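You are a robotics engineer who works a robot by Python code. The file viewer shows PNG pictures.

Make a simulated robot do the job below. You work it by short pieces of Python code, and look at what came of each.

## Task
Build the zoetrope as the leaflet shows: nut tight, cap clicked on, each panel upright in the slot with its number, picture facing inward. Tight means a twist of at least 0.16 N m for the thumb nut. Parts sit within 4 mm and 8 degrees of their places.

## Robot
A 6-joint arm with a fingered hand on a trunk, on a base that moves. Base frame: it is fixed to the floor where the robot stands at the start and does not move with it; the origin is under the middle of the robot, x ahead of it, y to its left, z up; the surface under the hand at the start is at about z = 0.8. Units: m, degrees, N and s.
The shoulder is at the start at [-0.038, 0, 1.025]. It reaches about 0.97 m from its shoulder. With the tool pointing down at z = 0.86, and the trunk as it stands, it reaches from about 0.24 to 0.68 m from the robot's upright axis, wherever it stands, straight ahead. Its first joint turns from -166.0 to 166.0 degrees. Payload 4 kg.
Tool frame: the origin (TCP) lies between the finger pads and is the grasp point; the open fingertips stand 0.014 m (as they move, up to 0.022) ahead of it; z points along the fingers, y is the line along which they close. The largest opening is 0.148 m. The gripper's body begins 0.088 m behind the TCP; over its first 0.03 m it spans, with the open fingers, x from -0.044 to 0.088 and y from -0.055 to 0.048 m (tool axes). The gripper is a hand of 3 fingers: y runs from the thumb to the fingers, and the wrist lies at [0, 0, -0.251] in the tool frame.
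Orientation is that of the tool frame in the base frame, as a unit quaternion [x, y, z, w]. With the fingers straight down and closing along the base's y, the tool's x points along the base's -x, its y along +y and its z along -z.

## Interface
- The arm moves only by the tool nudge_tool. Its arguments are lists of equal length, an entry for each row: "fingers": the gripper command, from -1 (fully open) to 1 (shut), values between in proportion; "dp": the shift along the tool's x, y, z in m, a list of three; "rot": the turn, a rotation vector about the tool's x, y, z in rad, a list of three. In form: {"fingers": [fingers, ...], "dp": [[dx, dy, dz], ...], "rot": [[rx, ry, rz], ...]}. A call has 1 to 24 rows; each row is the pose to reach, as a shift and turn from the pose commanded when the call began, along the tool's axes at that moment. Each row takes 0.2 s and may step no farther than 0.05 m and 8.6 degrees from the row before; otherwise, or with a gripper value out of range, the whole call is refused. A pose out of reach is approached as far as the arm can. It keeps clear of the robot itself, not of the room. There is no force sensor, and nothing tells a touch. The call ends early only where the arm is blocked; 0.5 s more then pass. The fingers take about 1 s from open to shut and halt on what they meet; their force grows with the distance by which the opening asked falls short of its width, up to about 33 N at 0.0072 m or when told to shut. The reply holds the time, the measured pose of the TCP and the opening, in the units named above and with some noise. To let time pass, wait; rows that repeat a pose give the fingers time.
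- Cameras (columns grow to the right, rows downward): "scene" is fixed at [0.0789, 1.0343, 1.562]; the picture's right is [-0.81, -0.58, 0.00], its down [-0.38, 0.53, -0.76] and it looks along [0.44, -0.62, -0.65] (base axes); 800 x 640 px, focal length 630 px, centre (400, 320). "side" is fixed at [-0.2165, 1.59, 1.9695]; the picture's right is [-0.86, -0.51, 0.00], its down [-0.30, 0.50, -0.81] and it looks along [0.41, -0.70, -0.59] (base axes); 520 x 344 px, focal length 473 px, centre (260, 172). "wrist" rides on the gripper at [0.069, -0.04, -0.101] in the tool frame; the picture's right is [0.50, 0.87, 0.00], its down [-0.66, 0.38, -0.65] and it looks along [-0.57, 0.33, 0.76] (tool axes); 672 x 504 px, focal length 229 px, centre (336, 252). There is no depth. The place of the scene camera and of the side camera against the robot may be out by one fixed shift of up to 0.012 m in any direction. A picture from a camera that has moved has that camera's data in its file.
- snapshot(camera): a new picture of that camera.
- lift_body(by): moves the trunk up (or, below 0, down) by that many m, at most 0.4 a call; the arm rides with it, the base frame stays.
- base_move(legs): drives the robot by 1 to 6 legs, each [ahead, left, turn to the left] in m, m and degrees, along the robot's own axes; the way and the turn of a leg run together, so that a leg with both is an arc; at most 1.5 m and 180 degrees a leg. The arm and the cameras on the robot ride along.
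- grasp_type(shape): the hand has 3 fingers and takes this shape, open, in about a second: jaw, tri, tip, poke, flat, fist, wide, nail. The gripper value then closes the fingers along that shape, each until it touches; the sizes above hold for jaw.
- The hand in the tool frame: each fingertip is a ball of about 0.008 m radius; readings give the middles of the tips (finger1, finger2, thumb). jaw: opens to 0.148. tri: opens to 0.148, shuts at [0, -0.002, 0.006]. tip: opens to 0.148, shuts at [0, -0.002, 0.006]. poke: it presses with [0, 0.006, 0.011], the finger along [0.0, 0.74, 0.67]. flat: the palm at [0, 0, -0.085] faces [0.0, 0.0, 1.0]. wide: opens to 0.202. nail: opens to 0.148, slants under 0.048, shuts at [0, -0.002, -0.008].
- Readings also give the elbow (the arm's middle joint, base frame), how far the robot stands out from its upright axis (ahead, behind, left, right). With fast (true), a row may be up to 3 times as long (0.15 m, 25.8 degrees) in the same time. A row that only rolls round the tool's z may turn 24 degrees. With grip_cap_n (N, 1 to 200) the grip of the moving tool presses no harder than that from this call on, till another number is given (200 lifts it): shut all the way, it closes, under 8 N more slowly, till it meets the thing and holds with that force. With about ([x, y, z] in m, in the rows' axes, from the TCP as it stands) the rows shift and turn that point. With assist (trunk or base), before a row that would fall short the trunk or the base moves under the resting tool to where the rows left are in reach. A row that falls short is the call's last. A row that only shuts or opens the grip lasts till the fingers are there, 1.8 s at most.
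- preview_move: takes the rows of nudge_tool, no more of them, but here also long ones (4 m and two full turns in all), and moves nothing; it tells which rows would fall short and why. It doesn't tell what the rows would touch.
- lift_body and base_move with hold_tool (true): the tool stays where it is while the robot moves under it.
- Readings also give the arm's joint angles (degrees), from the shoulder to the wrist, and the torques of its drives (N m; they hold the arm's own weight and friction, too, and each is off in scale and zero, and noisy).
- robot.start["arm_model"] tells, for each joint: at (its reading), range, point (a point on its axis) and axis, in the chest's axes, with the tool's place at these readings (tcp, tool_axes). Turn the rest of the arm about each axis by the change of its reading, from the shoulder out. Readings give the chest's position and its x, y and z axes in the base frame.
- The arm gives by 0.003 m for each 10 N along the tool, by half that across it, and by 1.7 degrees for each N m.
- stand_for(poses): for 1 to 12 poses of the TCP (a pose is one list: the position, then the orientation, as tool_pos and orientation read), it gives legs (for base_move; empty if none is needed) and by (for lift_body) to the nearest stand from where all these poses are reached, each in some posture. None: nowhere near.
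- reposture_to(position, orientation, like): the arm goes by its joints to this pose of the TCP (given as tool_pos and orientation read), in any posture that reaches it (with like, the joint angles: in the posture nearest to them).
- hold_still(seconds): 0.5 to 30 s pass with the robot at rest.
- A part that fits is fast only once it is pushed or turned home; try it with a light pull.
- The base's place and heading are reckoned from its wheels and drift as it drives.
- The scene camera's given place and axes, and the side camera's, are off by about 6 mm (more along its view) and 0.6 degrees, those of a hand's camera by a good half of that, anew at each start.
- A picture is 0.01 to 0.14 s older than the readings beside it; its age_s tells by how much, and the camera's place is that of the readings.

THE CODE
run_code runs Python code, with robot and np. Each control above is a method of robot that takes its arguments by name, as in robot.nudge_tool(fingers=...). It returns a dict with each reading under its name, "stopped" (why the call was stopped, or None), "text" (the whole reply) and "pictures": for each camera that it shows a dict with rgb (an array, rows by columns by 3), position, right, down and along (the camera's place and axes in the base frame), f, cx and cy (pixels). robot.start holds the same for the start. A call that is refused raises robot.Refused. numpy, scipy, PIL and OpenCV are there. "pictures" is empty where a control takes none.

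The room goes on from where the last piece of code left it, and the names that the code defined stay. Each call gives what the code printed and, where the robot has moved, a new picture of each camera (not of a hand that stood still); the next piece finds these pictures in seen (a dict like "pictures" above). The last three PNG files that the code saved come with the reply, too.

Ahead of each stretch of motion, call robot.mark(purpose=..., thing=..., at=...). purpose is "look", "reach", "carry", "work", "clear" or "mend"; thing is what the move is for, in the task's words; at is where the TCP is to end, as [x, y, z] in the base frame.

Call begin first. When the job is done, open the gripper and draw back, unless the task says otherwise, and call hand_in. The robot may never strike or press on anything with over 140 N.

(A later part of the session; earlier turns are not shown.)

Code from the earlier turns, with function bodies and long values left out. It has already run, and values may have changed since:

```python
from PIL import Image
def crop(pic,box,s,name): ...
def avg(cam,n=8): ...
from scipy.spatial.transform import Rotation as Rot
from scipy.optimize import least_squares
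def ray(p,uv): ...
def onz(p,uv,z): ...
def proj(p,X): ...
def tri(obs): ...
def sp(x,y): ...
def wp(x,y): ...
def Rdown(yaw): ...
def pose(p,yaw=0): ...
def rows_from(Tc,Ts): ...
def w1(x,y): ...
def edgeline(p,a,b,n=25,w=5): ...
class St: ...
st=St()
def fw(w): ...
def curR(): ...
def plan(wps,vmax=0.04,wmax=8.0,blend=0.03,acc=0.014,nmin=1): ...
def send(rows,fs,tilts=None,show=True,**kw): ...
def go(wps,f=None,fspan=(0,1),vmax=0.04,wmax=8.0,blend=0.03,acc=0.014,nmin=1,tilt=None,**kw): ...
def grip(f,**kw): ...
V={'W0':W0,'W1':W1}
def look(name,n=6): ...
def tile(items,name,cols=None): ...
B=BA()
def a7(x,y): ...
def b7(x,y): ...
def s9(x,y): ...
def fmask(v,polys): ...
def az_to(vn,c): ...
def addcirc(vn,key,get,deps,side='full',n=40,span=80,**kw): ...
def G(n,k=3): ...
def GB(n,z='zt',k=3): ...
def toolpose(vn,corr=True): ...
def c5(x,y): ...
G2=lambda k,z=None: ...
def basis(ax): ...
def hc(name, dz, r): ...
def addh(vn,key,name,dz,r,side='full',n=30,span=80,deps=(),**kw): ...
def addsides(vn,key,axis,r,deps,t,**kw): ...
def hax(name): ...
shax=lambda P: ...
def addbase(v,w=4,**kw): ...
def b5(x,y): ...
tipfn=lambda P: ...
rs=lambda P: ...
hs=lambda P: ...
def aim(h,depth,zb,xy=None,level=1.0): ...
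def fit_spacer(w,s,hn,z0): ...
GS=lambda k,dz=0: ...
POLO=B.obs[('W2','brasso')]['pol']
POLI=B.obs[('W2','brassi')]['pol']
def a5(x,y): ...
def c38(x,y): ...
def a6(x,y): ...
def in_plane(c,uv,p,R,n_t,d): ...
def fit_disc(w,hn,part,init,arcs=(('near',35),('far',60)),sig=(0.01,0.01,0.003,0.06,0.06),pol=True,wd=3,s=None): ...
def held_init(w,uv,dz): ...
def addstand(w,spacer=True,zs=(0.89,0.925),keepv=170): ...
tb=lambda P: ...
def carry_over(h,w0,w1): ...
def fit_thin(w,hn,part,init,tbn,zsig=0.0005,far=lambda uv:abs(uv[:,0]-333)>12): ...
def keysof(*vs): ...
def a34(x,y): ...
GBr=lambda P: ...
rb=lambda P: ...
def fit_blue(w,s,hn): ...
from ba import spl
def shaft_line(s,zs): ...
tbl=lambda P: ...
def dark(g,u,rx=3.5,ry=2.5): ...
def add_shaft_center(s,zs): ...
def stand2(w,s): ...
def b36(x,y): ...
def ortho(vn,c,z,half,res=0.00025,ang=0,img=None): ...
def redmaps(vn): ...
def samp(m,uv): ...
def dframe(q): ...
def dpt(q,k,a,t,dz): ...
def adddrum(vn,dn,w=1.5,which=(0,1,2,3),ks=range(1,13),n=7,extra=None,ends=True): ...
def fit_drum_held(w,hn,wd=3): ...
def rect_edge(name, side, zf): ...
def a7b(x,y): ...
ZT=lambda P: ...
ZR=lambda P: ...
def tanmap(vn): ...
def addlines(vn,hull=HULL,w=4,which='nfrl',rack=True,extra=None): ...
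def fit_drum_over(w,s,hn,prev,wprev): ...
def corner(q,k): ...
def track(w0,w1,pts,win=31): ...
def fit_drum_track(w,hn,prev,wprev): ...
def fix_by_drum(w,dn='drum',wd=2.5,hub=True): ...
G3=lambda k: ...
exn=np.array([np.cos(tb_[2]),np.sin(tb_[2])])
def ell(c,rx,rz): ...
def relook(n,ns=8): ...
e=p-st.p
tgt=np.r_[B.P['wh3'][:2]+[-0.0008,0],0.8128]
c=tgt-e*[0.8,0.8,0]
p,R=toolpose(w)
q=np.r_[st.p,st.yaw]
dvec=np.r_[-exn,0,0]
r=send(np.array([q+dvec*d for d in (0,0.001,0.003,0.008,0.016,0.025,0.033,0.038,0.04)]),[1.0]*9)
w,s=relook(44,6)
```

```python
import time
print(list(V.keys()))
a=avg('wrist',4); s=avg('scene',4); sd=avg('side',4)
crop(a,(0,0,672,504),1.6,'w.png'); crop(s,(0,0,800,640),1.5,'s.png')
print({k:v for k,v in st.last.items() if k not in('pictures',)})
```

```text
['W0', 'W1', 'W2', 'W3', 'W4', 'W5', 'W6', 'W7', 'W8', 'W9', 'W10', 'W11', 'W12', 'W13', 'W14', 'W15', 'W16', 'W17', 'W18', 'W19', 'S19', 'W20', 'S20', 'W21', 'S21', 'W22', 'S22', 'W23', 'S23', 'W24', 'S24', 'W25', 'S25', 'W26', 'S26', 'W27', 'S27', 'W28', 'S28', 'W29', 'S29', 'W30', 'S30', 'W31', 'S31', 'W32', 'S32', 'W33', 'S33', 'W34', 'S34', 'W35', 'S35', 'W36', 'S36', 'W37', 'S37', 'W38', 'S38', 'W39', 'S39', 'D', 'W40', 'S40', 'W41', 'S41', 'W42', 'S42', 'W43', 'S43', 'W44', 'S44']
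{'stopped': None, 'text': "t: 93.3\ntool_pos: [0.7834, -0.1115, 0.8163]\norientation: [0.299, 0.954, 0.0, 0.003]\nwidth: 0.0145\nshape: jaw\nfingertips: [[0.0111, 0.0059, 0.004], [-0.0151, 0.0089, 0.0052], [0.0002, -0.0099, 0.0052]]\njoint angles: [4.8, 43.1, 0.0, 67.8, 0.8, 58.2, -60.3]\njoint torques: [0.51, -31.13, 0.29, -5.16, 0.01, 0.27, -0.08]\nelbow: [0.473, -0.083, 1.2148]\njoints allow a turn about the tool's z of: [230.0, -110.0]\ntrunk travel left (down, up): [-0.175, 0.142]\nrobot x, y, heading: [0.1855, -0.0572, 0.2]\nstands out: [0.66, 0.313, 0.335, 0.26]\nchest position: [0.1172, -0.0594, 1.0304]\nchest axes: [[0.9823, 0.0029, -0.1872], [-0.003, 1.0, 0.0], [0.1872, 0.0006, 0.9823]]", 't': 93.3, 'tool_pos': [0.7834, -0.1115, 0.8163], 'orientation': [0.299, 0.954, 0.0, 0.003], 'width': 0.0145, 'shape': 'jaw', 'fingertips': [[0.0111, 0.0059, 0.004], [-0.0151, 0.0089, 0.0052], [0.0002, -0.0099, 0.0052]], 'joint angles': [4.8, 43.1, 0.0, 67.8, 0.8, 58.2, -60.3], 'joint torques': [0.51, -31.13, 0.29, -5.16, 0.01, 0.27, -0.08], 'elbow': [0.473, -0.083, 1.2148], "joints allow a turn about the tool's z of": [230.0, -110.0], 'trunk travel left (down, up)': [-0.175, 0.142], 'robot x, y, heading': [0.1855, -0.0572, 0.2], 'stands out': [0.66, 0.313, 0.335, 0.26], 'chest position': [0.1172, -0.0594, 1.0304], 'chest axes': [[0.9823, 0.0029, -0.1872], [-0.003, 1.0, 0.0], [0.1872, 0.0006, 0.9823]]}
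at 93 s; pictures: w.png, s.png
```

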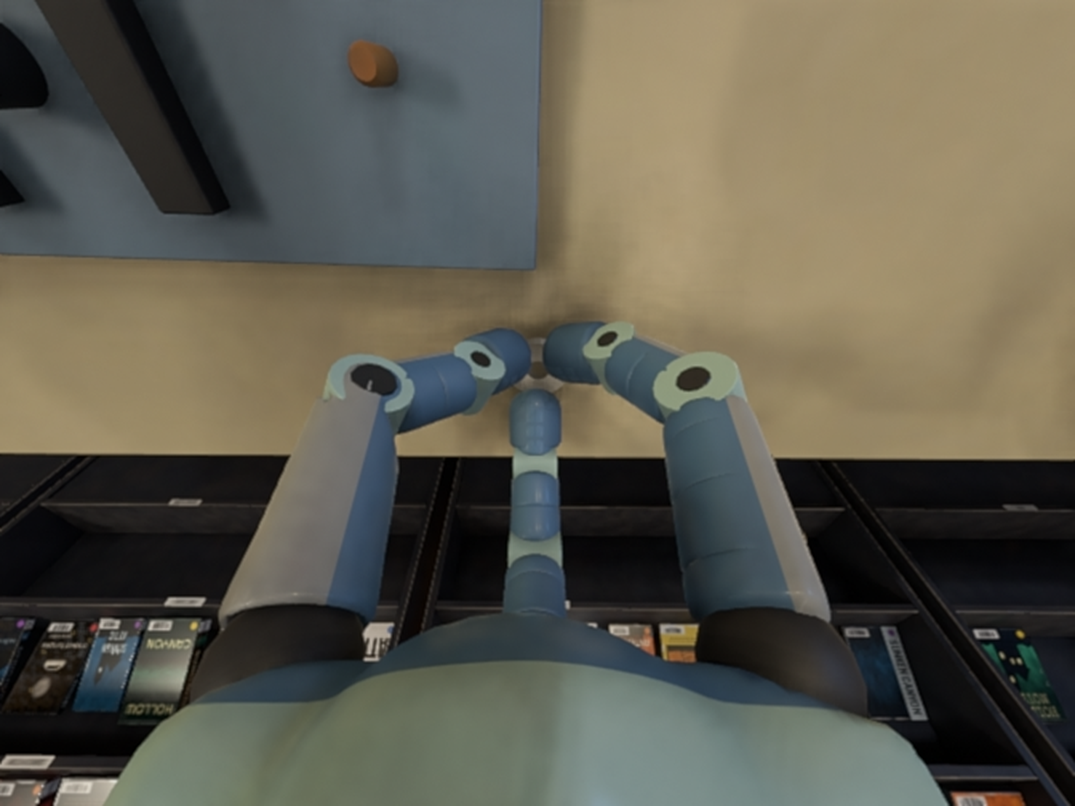

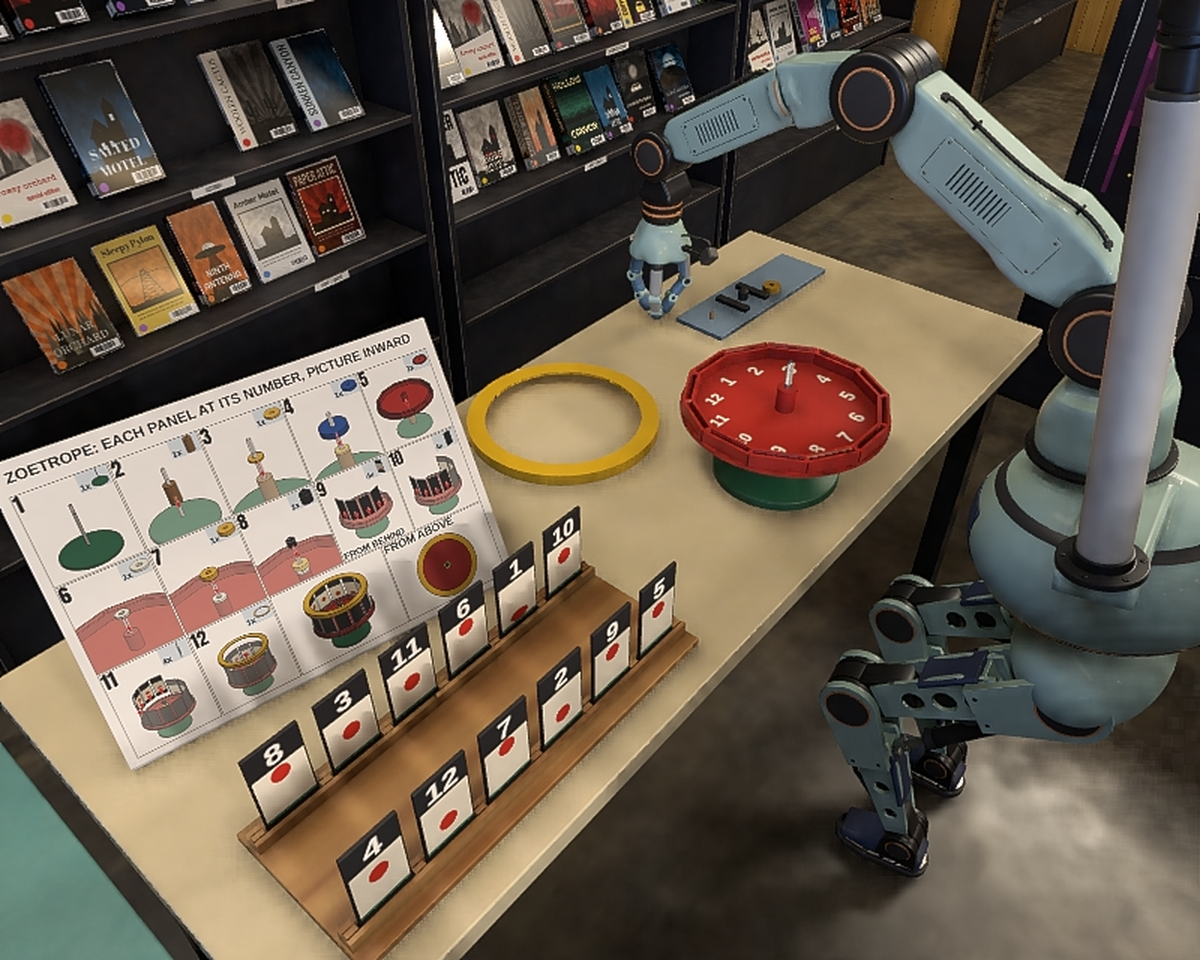

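```python
robot.mark(purpose='mend',thing='white washer',at=[0.785,-0.112,0.822])
go([([0.7845,-0.1125,0.838],-35)],vmax=0.02,acc=0.008,tilt=Rot.identity())
r=robot.grasp_type(shape='nail'); st.f=-1.0; st.last=r; print(r['text'])
w,s=relook(45)
crop(V[w],(186,110,486,340),3.5,'w.png')
```

```text
t 94.4 cmd [ 0.7845 -0.1125  0.838 ] yaw -35.0 err mm [ 1.1  1.6 -0.7] deg [0.18 0.18 0.31] w 0.0009 stop None
t: 95.3
tool_pos: [0.7856, -0.1107, 0.8373]
orientation: [0.298, 0.954, 0.001, -0.002]
width: 0.1383
shape: nail
fingertips: [[0.0684, 0.0407, 0.0071], [-0.0666, 0.0395, 0.0082], [0.0003, -0.0784, 0.0072]]
joint angles: [5.0, 41.9, 0.0, 66.3, 1.2, 61.2, -60.6]
joint torques: [0.61, -34.33, 0.65, -6.82, -0.02, 0.1, -0.09]
elbow: [0.4672, -0.0817, 1.2213]
trunk travel left (down, up): [-0.175, 0.142]
robot x, y, heading: [0.1855, -0.0572, 0.2]
stands out: [0.687, 0.313, 0.335, 0.26]
chest position: [0.1175, -0.0595, 1.0304]
chest axes: [[0.9823, 0.0029, -0.1875], [-0.003, 1.0, 0.0], [0.1875, 0.0006, 0.9823]]
at 95 s; pictures: scene, wrist, side, w.png
```

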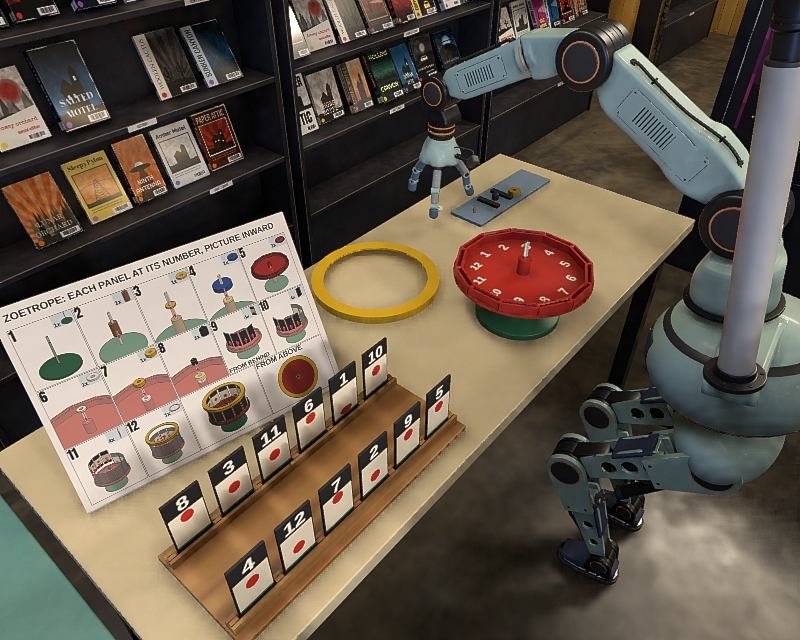

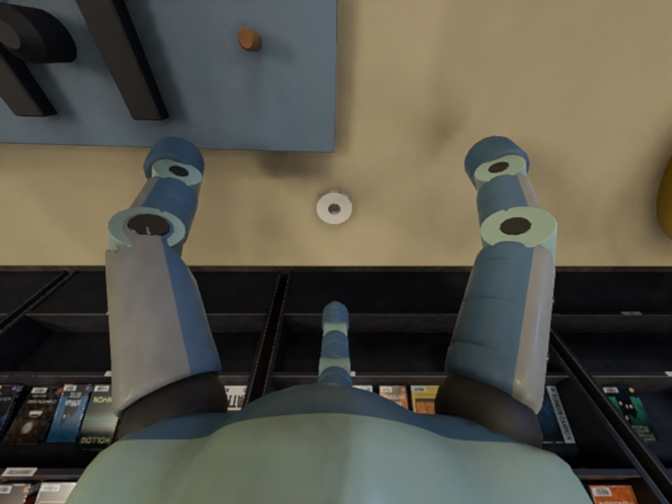

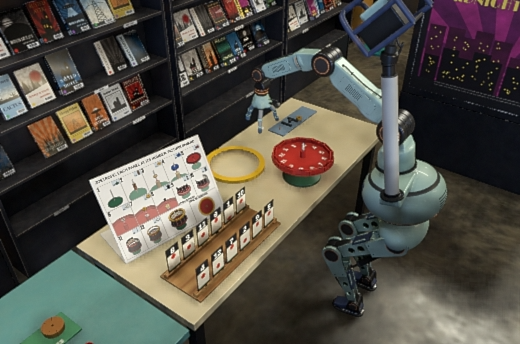

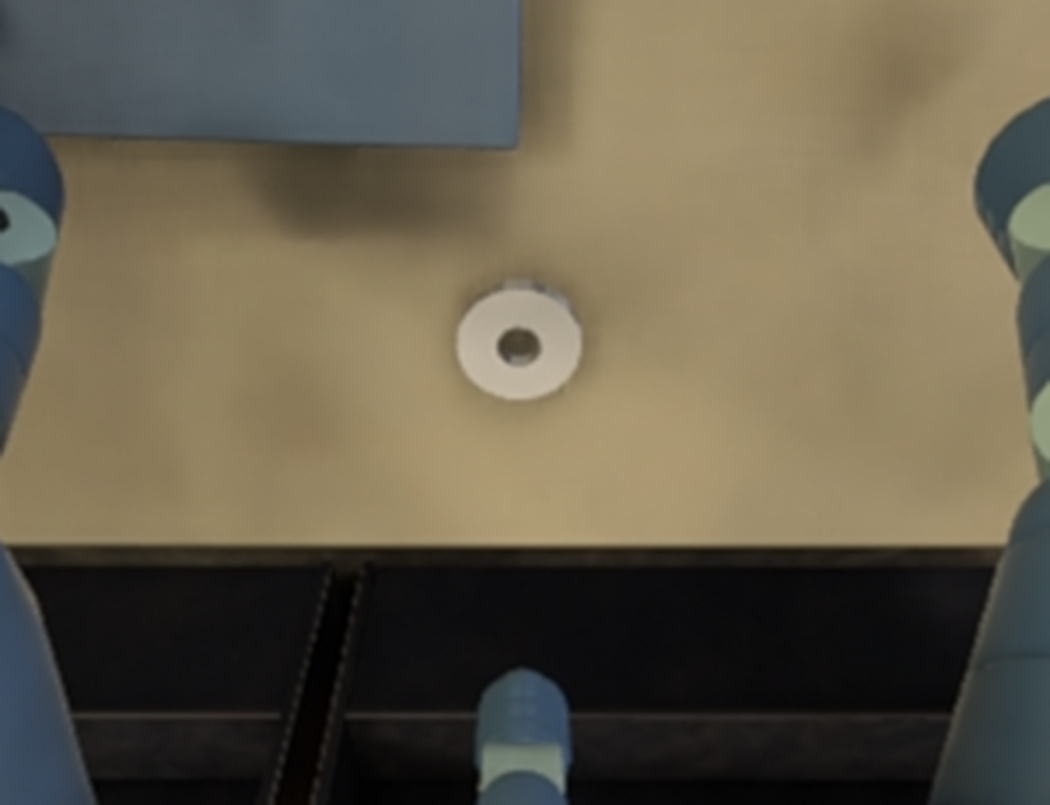

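```python
c=B.cam(w); p0=onz(c,(334.3,208.4),0.8037); print(p0,B.P['wh3'],B.pri.get('wh3'),B.P['white'])
B.add('wh3',np.r_[p0[:2],0.8037],[0.01,0.01,0.0002])
for k in [k for k in B.obs if 'wh3' in B.obs[k]['deps']]: del B.obs[k]
addcirc(w,'wo',G3(3),['wh3','white'],'full',n=30,w=2,pol=POLO)
B.run(['wh3'],keysof(w)); B.report(['wh3'],keysof(w))
print(toolpose(w)[0])
for l in st.log[-30:]: print(np.round(l[0],4),l[1],np.round(l[2]*1000,1),l[5][1])
tile([(V[k],(256,150,416,310),3) for k in ['W33','W34','W35','W36','W37','W38','W39','W40']],'t.png',cols=4)
```

```text
[ 0.7842 -0.1091  0.8037] [ 0.8242 -0.1145  0.8037] (array([ 0.8241, -0.1142,  0.8038]), array([0.003 , 0.003 , 0.0003])) [ 0.7209 -0.1466  0.8104  0.0121  0.0041]
wh3 [ 784.9  -109.11  803.62] +- [0.17 0.12 0.2 ]
W45/wo:30|0.23
[ 0.7857 -0.109   0.8374]
[0.445  0.1362 0.9738] 0.0 [-0.6  1.3  0.7] -19.59
[0.445  0.137  0.9693] 0.0 [-1.9 -0.1  0.1] -22.31
[0.4448 0.1377 0.9569] 0.0 [ 1.5 -1.4  0.4] -20.29
[0.444  0.1372 0.8835] 0.0 [-0.2  0.1  1.5] -20.89
[ 0.4844 -0.3409  0.865 ] 8.999999999999996 [-1.8 -0.1 -0.3] -24.61
[ 0.4844 -0.3449  0.8143] 9.0 [-0.1 -0.8 -0.6] -23.88
[ 0.4844 -0.3449  0.8143] 9.0 [-0.2 -0.9 -0.5] -24.79
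[0.445  0.136  0.9849] 0.0 [-1.6 -2.9  1. ] -20.35
[0.446  0.1337 0.9821] 0.0 [-1.4 -0.5  0.3] -19.89
[0.4458 0.1331 0.9628] 0.0 [-2.2 -1.   0.9] -20.78
[0.446  0.1328 0.897 ] 0.0 [-1.7 -0.4  0.8] -21.34
[0.446  0.1328 0.897 ] 0.0 [-1.7 -0.4  1. ] -21.51
[ 0.4537 -0.1534  0.895 ] 0.0 [0.1 0.3 1. ] -19.12
[ 0.4522 -0.1555  0.8276] 0.0 [-0.5 -0.6 -1.1] -21.53
[ 0.4522 -0.1555  0.8276] 0.0 [-0.3 -0.8 -1.2] -21.58
[ 0.4502 -0.0955  1.02  ] 0.0 [-0.3 -0.9  0.5] -17.56
[0.4461 0.1331 0.9934] 0.0 [-1.4 -0.1  0.8] -22.17
[0.447  0.132  0.9809] 0.0 [-1.1 -0.2 -0.5] -22.55
[0.4463 0.1337 0.9489] 0.0 [-1.   0.3 -1.4] -22.47
[0.4463 0.134  0.9207] 0.0 [-0.6 -1.3  1.7] -22.59
[ 0.721  -0.1465  0.845 ] 47.99999999999999 [-1.2 -0.4  0.3] -36.04
[ 0.7221 -0.1457  0.8048] 48.0 [-0.6  0.5  2.7] -33.01
[ 0.7221 -0.1457  0.8048] 48.0 [-0.4  0.4  2.9] -32.52
[ 0.7221 -0.1457  0.8268] 48.0 [-0.5  0.5  0.3] -35.45
[0.4457 0.1363 0.9714] 8.0 [-1.2  0.2  0.5] -20.33
[ 0.8221 -0.1142  0.85  ] -35.0 [ 0.4  1.1 -0.4] -36.86
[ 0.8237 -0.1162  0.8128] -35.0 [1.1 1.3 3. ] -32.91
[ 0.8237 -0.1162  0.8145] -35.0 [1.2 1.4 1.5] -34.53
[ 0.7839 -0.1128  0.8145] -35.0 [-0.5  1.3  1.8] -31.13
[ 0.7845 -0.1125  0.838 ] -35.0 [ 1.1  1.6 -0.7] -33.28
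at 95 s; pictures: t.png
```

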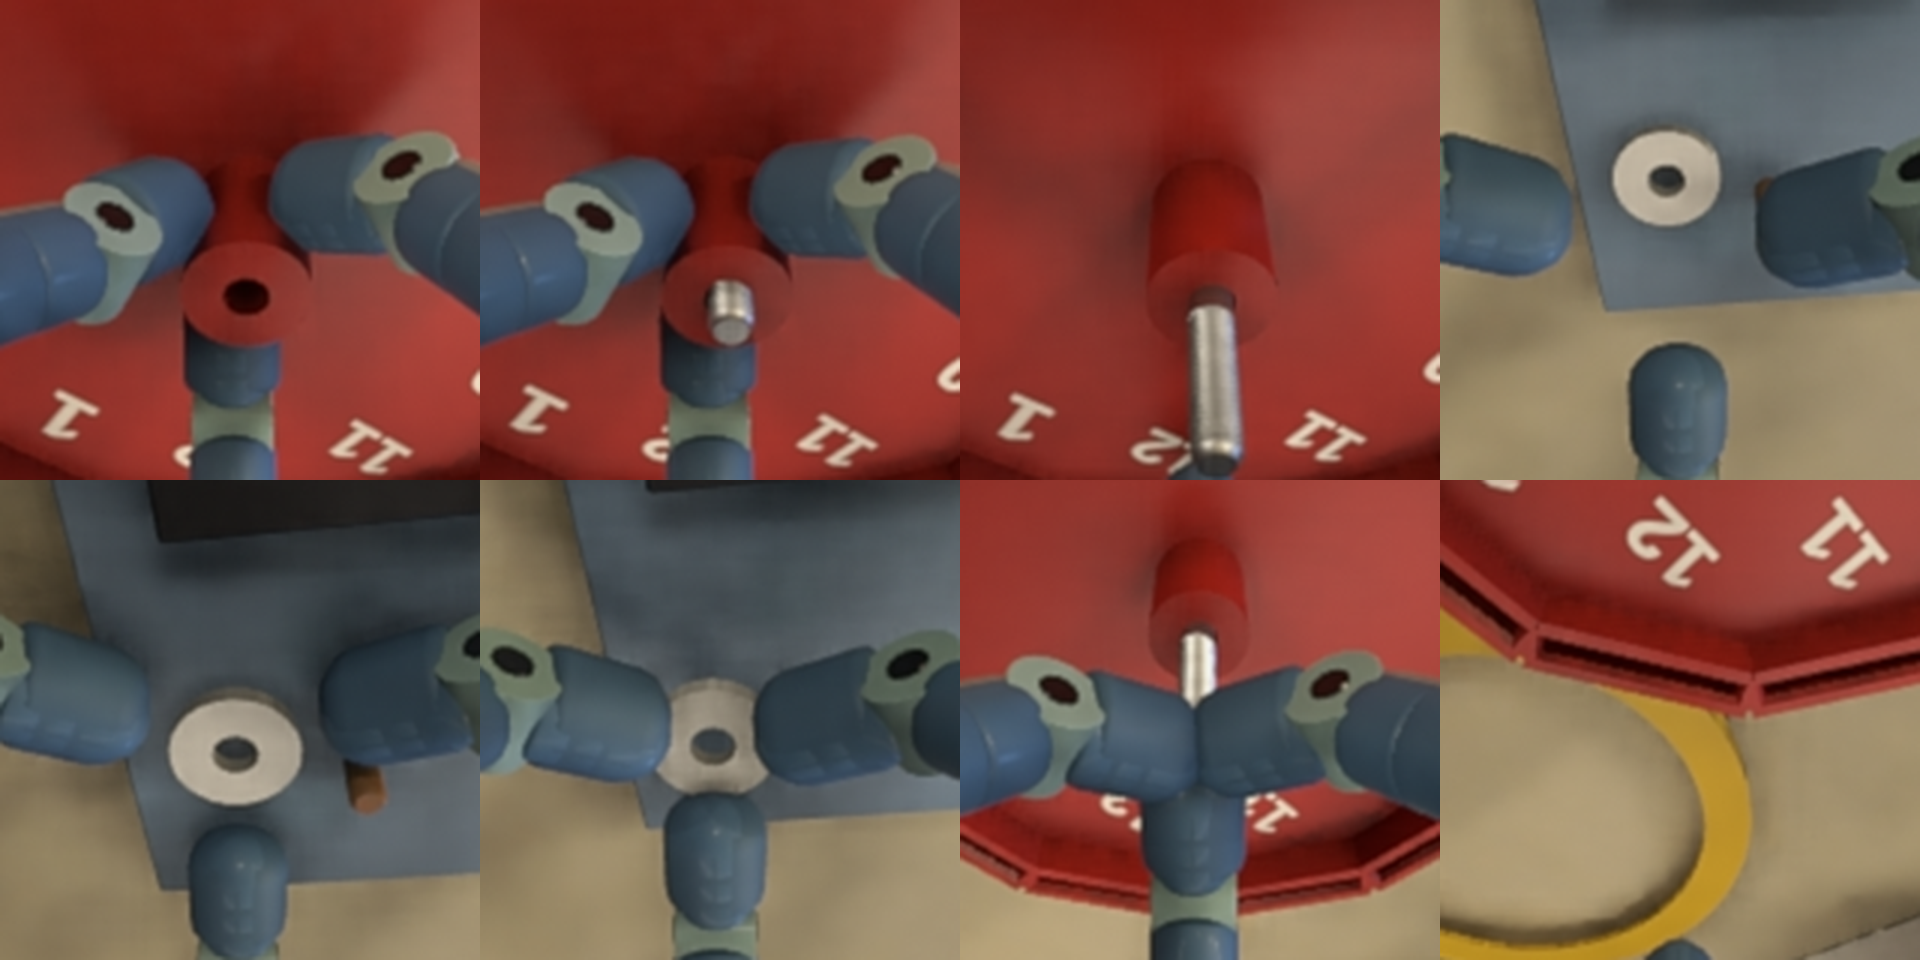

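```python
for k in V:
    if k[0]=='W' and 'rd' in V[k] and V[k]['rd'].get('shape')=='nail':
        r=V[k]['rd']; print(k,r['t'],r['tool_pos'],r['width'],r['fingertips'])
```

```text
W10 19.4 [0.4421, 0.1342, 0.8825] 0.1369 [[0.0675, 0.0394, 0.0074], [-0.0678, 0.0389, 0.0068], [0.0005, -0.0781, 0.0074]]
W11 23.3 [0.6778, -0.1357, 0.8515] 0.0394 [[0.0223, 0.0128, -0.0089], [-0.0228, 0.012, -0.0088], [-0.0001, -0.0291, -0.0083]]
W12 24.7 [0.6795, -0.1309, 0.8079] 0.039 [[0.0243, 0.0137, -0.008], [-0.0232, 0.0147, -0.0085], [0.0005, -0.0267, -0.0093]]
W13 25.5 [0.6764, -0.1317, 0.8077] 0.0282 [[0.0174, 0.0102, -0.0082], [-0.0177, 0.0116, -0.0085], [-0.0002, -0.0211, -0.0074]]
W14 26.6 [0.6767, -0.1325, 0.8306] 0.0091 [[0.0092, 0.0052, -0.0079], [-0.0105, 0.0059, -0.0079], [0.0, -0.0124, -0.0087]]
W15 28.6 [0.6777, -0.1321, 0.8075] 0.0364 [[0.0245, 0.0128, -0.0084], [-0.0226, 0.0134, -0.0086], [0.0, -0.027, -0.0084]]
W16 29.3 [0.6779, -0.1322, 0.8071] 0.0275 [[0.0183, 0.0116, -0.0089], [-0.018, 0.01, -0.0085], [-0.0001, -0.0197, -0.0085]]
W17 30.6 [0.6781, -0.1316, 0.8265] 0.0214 [[0.0163, 0.0093, -0.0077], [-0.0155, 0.0086, -0.0078], [-0.0001, -0.0185, -0.0083]]
W18 34.3 [0.4444, 0.1375, 0.9745] 0.0207 [[0.0163, 0.0093, -0.0077], [-0.0152, 0.0079, -0.0083], [0.0, -0.0199, -0.008]]
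W19 35.4 [0.4431, 0.1369, 0.9694] 0.0207 [[0.0163, 0.0093, -0.0077], [-0.0152, 0.0079, -0.0083], [0.0, -0.0199, -0.008]]
W20 36.8 [0.4463, 0.1363, 0.9573] 0.0211 [[0.0165, 0.0082, -0.0083], [-0.0151, 0.0076, -0.0092], [0.0003, -0.0189, -0.008]]
W21 38.3 [0.4438, 0.1373, 0.885] 0.0211 [[0.0162, 0.0082, -0.0086], [-0.0168, 0.0094, -0.0083], [-0.0001, -0.017, -0.0076]]
W35 71.9 [0.4457, 0.1334, 0.9205] 0.1363 [[0.0683, 0.0387, 0.0076], [-0.0654, 0.0381, 0.0079], [-0.0003, -0.0798, 0.0079]]
W36 75.8 [0.7198, -0.1469, 0.8453] 0.0363 [[0.0211, 0.0132, -0.0078], [-0.0215, 0.0132, -0.0078], [0.0, -0.0276, -0.0079]]
W37 77.1 [0.7215, -0.1452, 0.8075] 0.0353 [[0.0216, 0.0134, -0.0089], [-0.0215, 0.0132, -0.0078], [0.0003, -0.0246, -0.008]]
W38 79.1 [0.7216, -0.1452, 0.8271] 0.0181 [[0.0147, 0.0077, -0.009], [-0.013, 0.0085, -0.0083], [-0.0001, -0.0183, -0.0079]]
W39 83.2 [0.4445, 0.1365, 0.9719] 0.0 [[0.0069, 0.0043, -0.007], [-0.0056, 0.0026, -0.0064], [-0.0001, -0.0072, -0.0072]]
W45 95.3 [0.7856, -0.1107, 0.8373] 0.1383 [[0.0684, 0.0407, 0.0071], [-0.0666, 0.0395, 0.0082], [0.0003, -0.0784, 0.0072]]
at 95 s; pictures: none, as the robot has not moved
```

```python
robot.mark(purpose='reach',thing='white washer',at=[0.7843,-0.1118,0.8009])
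x,y=0.7843,-0.1118
zs=[0.8375,0.837,0.836,0.835,0.833,0.826,0.816,0.808,0.803,0.8003,0.7988]
fs=[-0.6,-0.2,0.2,fw(0.035)]+[fw(0.035)]*7
send(np.array([[x,y,z,-35] for z in zs]),fs)
print(st.last['fingertips'],st.last['joint torques'])
w,s=relook(46)
crop(V[w],(236,140,436,310),5,'w.png'); print(toolpose(w)[0], onz(B.cam(w),(334,237),0.8037))
```

```text
t 99.7 cmd [ 0.7843 -0.1118  0.7988] yaw -35.0 err mm [0.7 1.7 0.2] deg [0.21 0.29 0.31] w 0.0354 stop None
[[0.0216, 0.0122, -0.0084], [-0.0222, 0.012, -0.0077], [0.0002, -0.0259, -0.0077]] [-0.14, -33.73, 0.06, -6.42, -0.05, -0.05, -0.05]
[ 0.7863 -0.1099  0.8   ] [ 0.7807 -0.1096  0.8037]
at 100 s; pictures: scene, wrist, side, w.png
```

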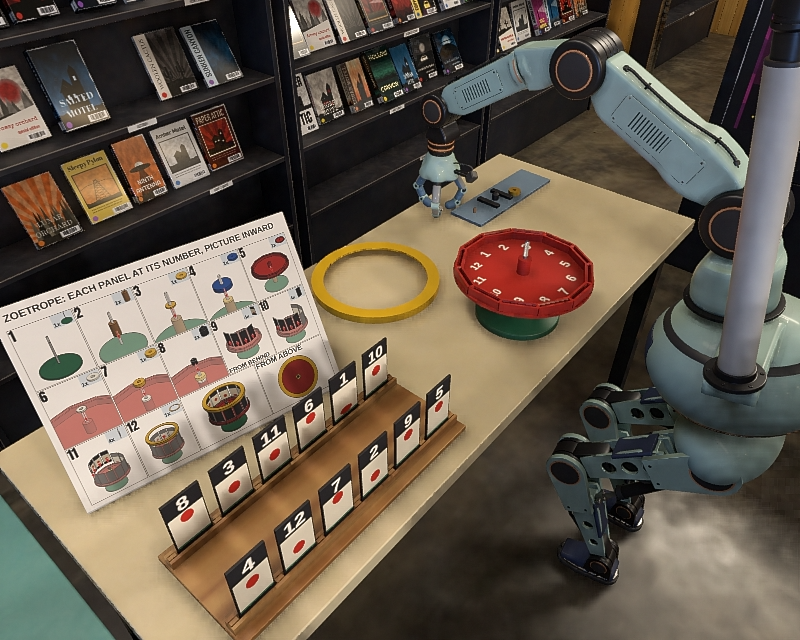

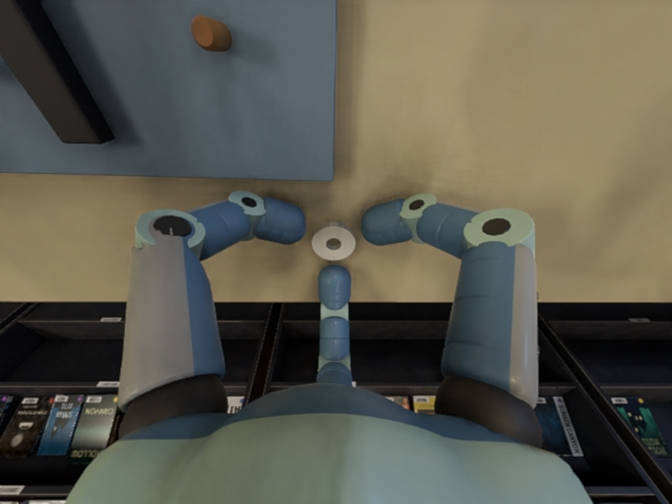

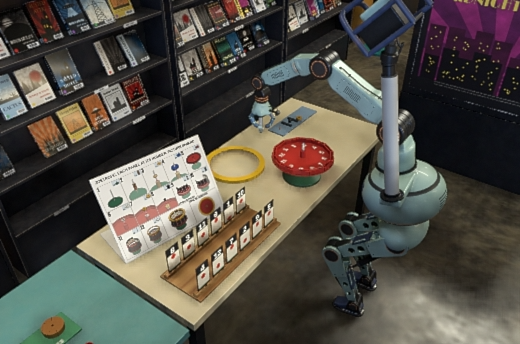

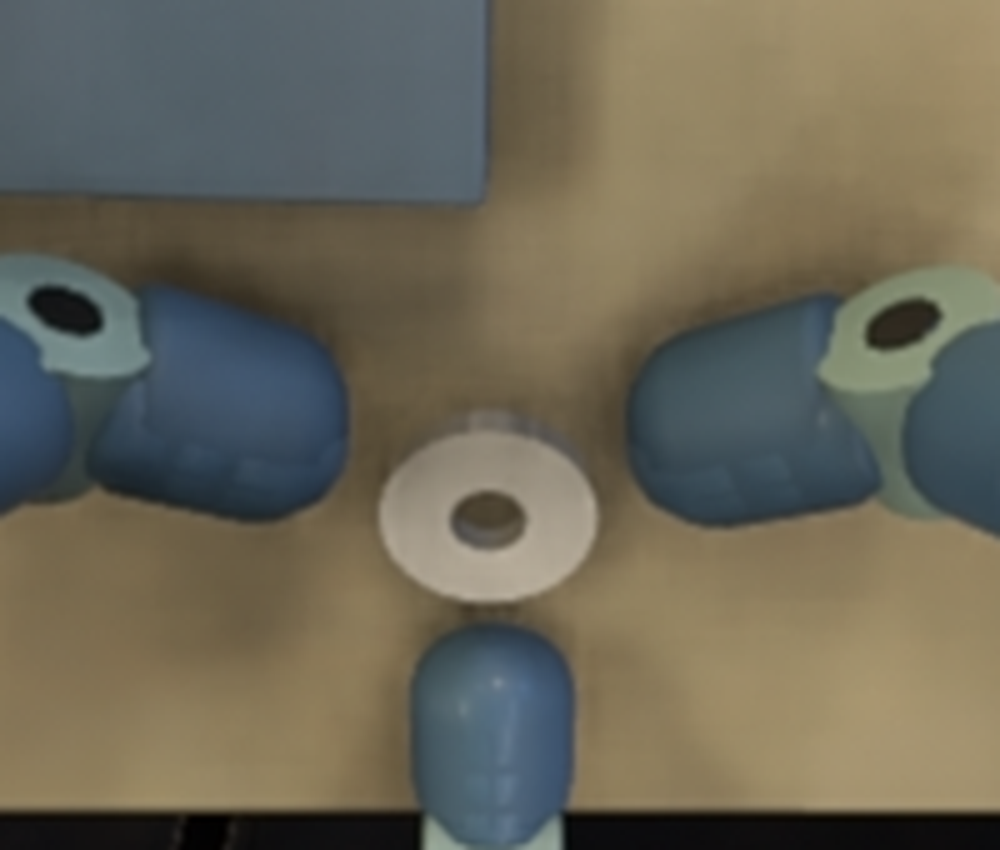

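```python
def rel_washer(w,uv,dz0):
    p,R=toolpose(w); B.add('tmpw',onz(B.cam(w),uv,p[2]+dz0),[0.01,0.01,0.01])
    for k in keysof(w): del B.obs[k]
    addcirc(w,'wo',lambda P:(P['tmpw'][0],P['tmpw'][1],P['tmpw'][2],P['white'][3]),['tmpw','white'],'full',n=40,w=2,pol=POLO)
    B.run(['tmpw'],keysof(w)); B.report(['tmpw'],keysof(w)); print('in tool',R.inv().apply(B.P['tmpw']-p)*1000, 'tool',p, np.degrees((R*Rdown(V[w]['cmd'][1]).inv()).as_rotvec()))
    for k in keysof(w): del B.obs[k]
rel_washer('W46',(333.8,243.3),0.003)
rel_washer('W37',(334.3,240),0.003)
rel_washer('W45',(334.3,208.4),-0.034)
for k in ('W37','W46'):
    r=V[k]['rd']; print(r['tool_pos'],r['orientation'],r['joint torques'],r['joint angles'])
for i in range(4):
    r=robot.snapshot(camera='wrist'); print(r.get('tool_pos'),r.get('joint torques'),r.get('fingertips'))
```

```text
tmpw [ 786.89 -110.34  802.25] +- [0.33 0.08 0.42]
W46/wo:40|0.04
in tool [-0.7125 -0.0552 -2.2205] tool [ 0.7863 -0.1099  0.8   ] [0.1626 0.2495 0.2888]
tmpw [ 720.53 -146.08  810.56] +- [0.1  0.32 0.42]
W37/wo:40|0.07
in tool [ 1.7952 -0.9369 -3.1503] tool [ 0.721  -0.1441  0.8074] [ 0.1992 -0.1563  0.2828]
tmpw [ 785.94 -109.25  801.84] +- [0.4  0.09 0.69]
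W45/wo:39|0.08
in tool [-0.5225 -0.1114 35.5809] tool [ 0.7857 -0.109   0.8374] [0.2192 0.2531 0.3508]
[0.7215, -0.1452, 0.8075] [-0.407, 0.913, 0.001, 0.003] [0.36, -33.01, 0.25, -5.15, -0.08, -0.08, -0.07] [4.2, 47.9, 0.0, 59.5, 1.1, 61.7, -142.7]
[0.785, -0.1101, 0.799] [0.298, 0.954, 0.001, -0.003] [-0.14, -33.73, 0.06, -6.42, -0.05, -0.05, -0.05] [4.9, 44.7, 0.0, 67.3, 1.3, 57.4, -60.6]
None None None
None None None
None None None
None None None
at 100 s; pictures: none, as the robot has not moved
```

```python
robot.mark(purpose='reach',thing='white washer',at=[0.7843,-0.1118,0.7985])
send(np.array([[x,y,z,-35] for z in [0.7970,0.7960]]),[st.f]*2)
print(st.last['fingertips'],st.last['joint torques'])
send(np.array([[x,y,0.7960,-35]]*5),[1]*5,grip_cap_n=5)
print(st.last['fingertips'],st.last['joint torques'])
w,s=relook(47)
crop(V[w],(276,190,396,300),8,'w.png')
```

```text
t 100.6 cmd [ 0.7843 -0.1118  0.796 ] yaw -35.0 err mm [0.8 1.5 2.5] deg [0.14 0.07 0.31] w 0.0354 stop None
[[0.0209, 0.0115, -0.0091], [-0.0226, 0.0126, -0.0095], [-0.0001, -0.0252, -0.0093]] [0.51, -29.97, 0.22, -4.82, 0.13, -0.07, -0.02]
t 102.1 cmd [ 0.7843 -0.1118  0.796 ] yaw -35.0 err mm [0.5 2.5 2.3] deg [ 0.18 -0.18  0.34] w 0.0214 stop None
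[[0.014, 0.008, -0.0088], [-0.0157, 0.0083, -0.0085], [0.0001, -0.0184, -0.0096]] [1.11, -29.94, 0.19, -3.61, -0.14, 0.27, -0.05]
at 102 s; pictures: scene, wrist, side, w.png
```

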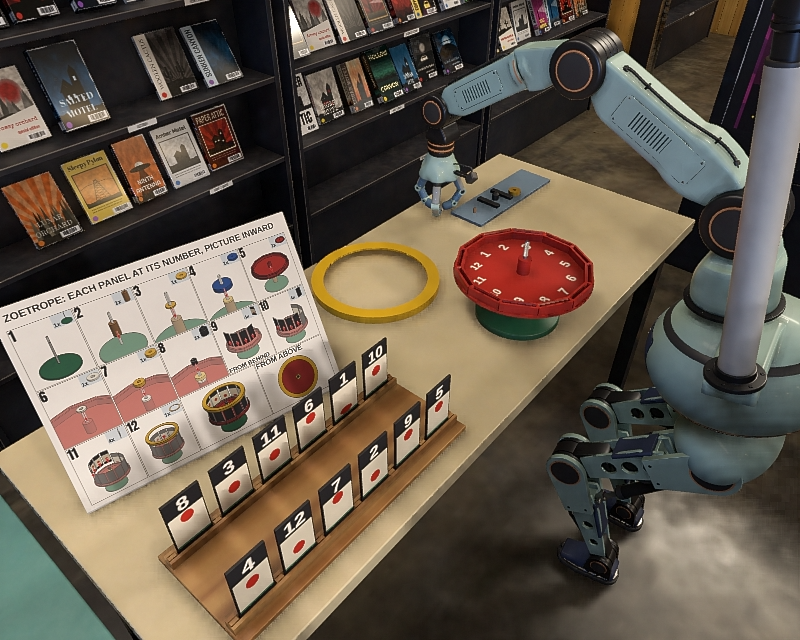

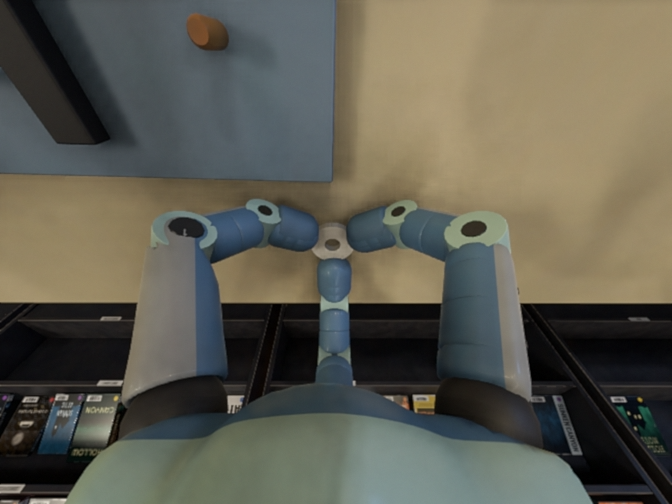

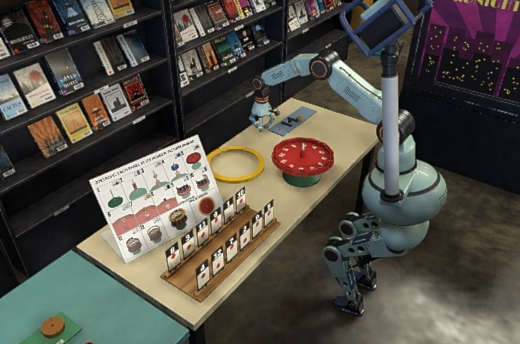

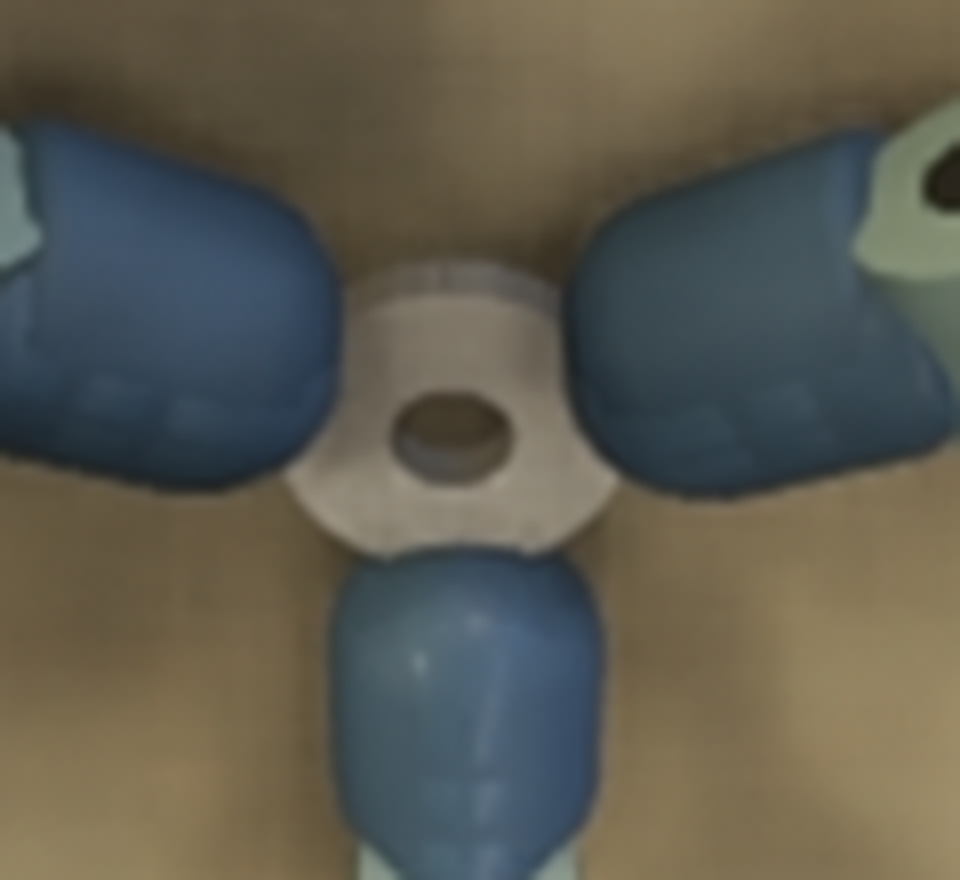

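```python
robot.mark(purpose='carry',thing='white washer',at=[0.7843,-0.1118,0.822])
send(np.array([[x,y,z,-35] for z in [0.7975,0.7995,0.802,0.807,0.814,0.820,0.822]]),[1]*7,grip_cap_n=3)
print(st.last['fingertips'],st.last['joint torques'])
w,s=relook(48)
tile([(V[k],(276,190,396,300),6) for k in ['W47','W48','W38']],'w.png')
```

```text
t 103.8 cmd [ 0.7843 -0.1118  0.822 ] yaw -35.0 err mm [0.8 2.3 0.2] deg [ 0.11 -0.03  0.34] w 0.0199 stop None
[[0.014, 0.008, -0.0088], [-0.0135, 0.0085, -0.0091], [0.0001, -0.0184, -0.0096]] [0.5, -34.53, 0.13, -6.7, 0.0, 0.12, 0.01]
at 104 s; pictures: scene, wrist, side
```

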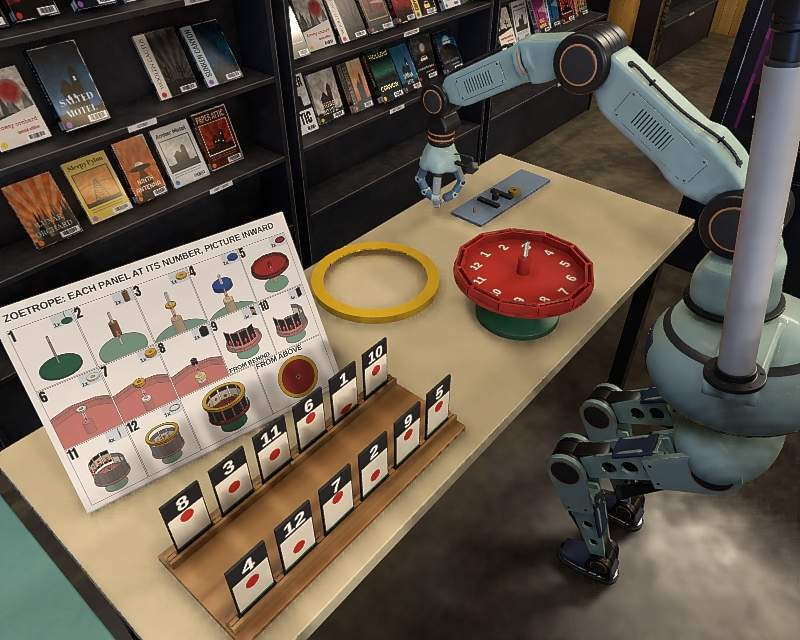

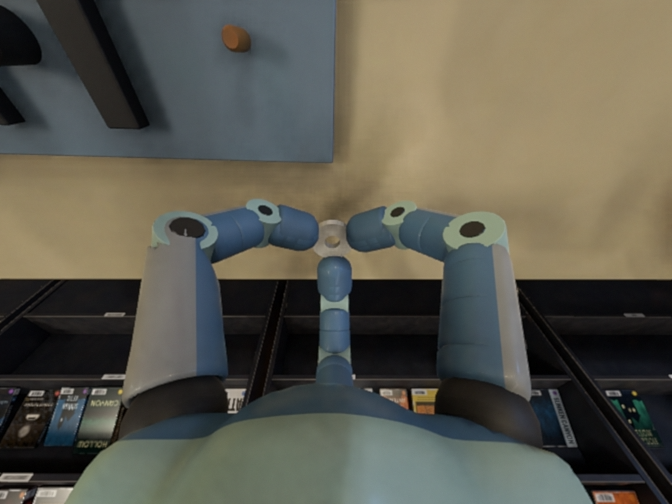

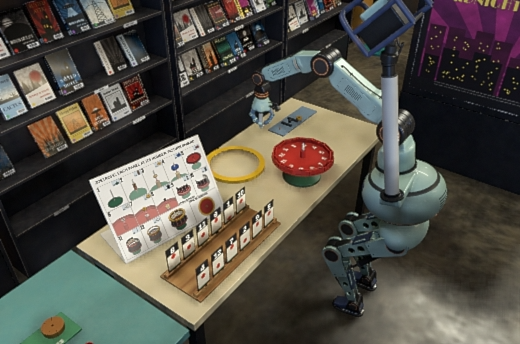

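```python
tile([(V[k],(286,195,386,295),6) for k in ['W47','W48','W38']],'cmp.png')
def hole_uv(w,u0):
    # centre of the hole's top rim, by an ellipse through its edges
    t=np.linspace(0,2*np.pi,40,endpoint=False); c=np.array(u0,float); a,b=7.4,5.7
    for _ in range(4):
        uv=c+np.stack([a*np.cos(t),b*np.sin(t)],1); nn=np.stack([np.cos(t)/a,np.sin(t)/b],1); nn/=np.linalg.norm(nn,axis=1)[:,None]
        q,ok,g=edges(spl(V[w]),uv,nn,1.5,None,1.0)
        r=least_squares(lambda p:np.hypot((q[ok,0]-p[0])/p[2],(q[ok,1]-p[1])/p[3])-1,[c[0],c[1],a,b],loss='soft_l1',f_scale=0.03).x; c=r[:2];a,b=r[2:]
    return r
from ba import edges,spl
for k,u in (('W47',(332.6,244.8)),('W48',(332.6,241.5)),('W38',(334,238.5))): print(k,hole_uv(k,u))
```

```text
W47 [332.5035 244.8802   7.7006   6.0165]
W48 [332.3302 242.013    7.6682   6.1971]
W38 [333.6767 238.9225   7.5844   6.1612]
at 104 s; pictures: cmp.png
```

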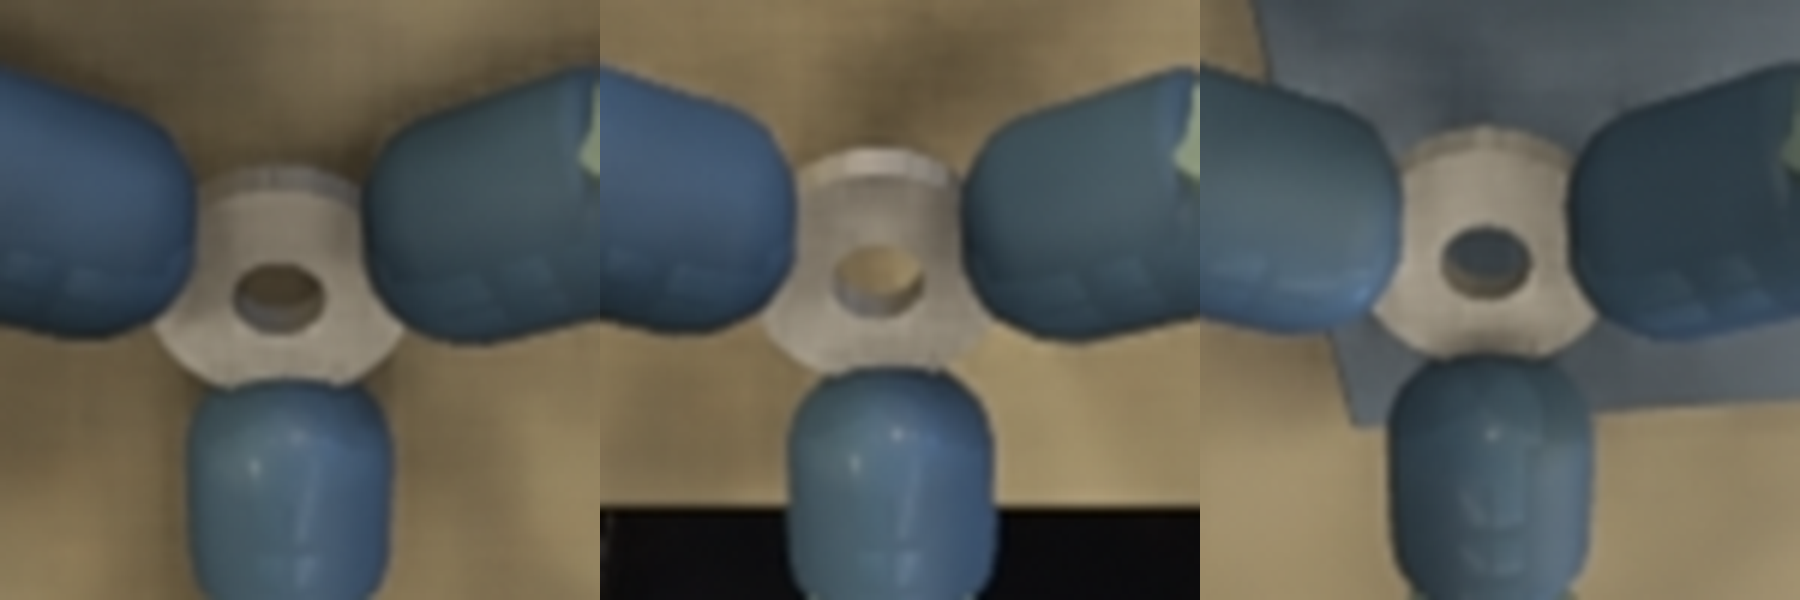

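```python
robot.mark(purpose='carry',thing='white washer',at=[0.4442,0.1358,0.971])
go([([0.655,-0.03,0.862],-20)],vmax=0.025,acc=0.006,wmax=4)
print(st.last['fingertips'])
w,s=relook(49)
print(hole_uv(w,(332.6,241.5)))
tile([(V[k],(286,195,386,295),6) for k in ['W48','W49']],'cmp2.png')
```

```text
t 106.4 cmd [ 0.655 -0.03   0.862] yaw -20.0 err mm [-0.6  1.3 -0.4] deg [ 0.21 -0.15  0.08] w 0.0195 stop None
[[0.014, 0.008, -0.0088], [-0.0145, 0.0083, -0.008], [0.0001, -0.0184, -0.0096]]
[331.8245 241.8809   7.7926   5.9537]
at 106 s; pictures: scene, wrist, side, cmp2.png
```

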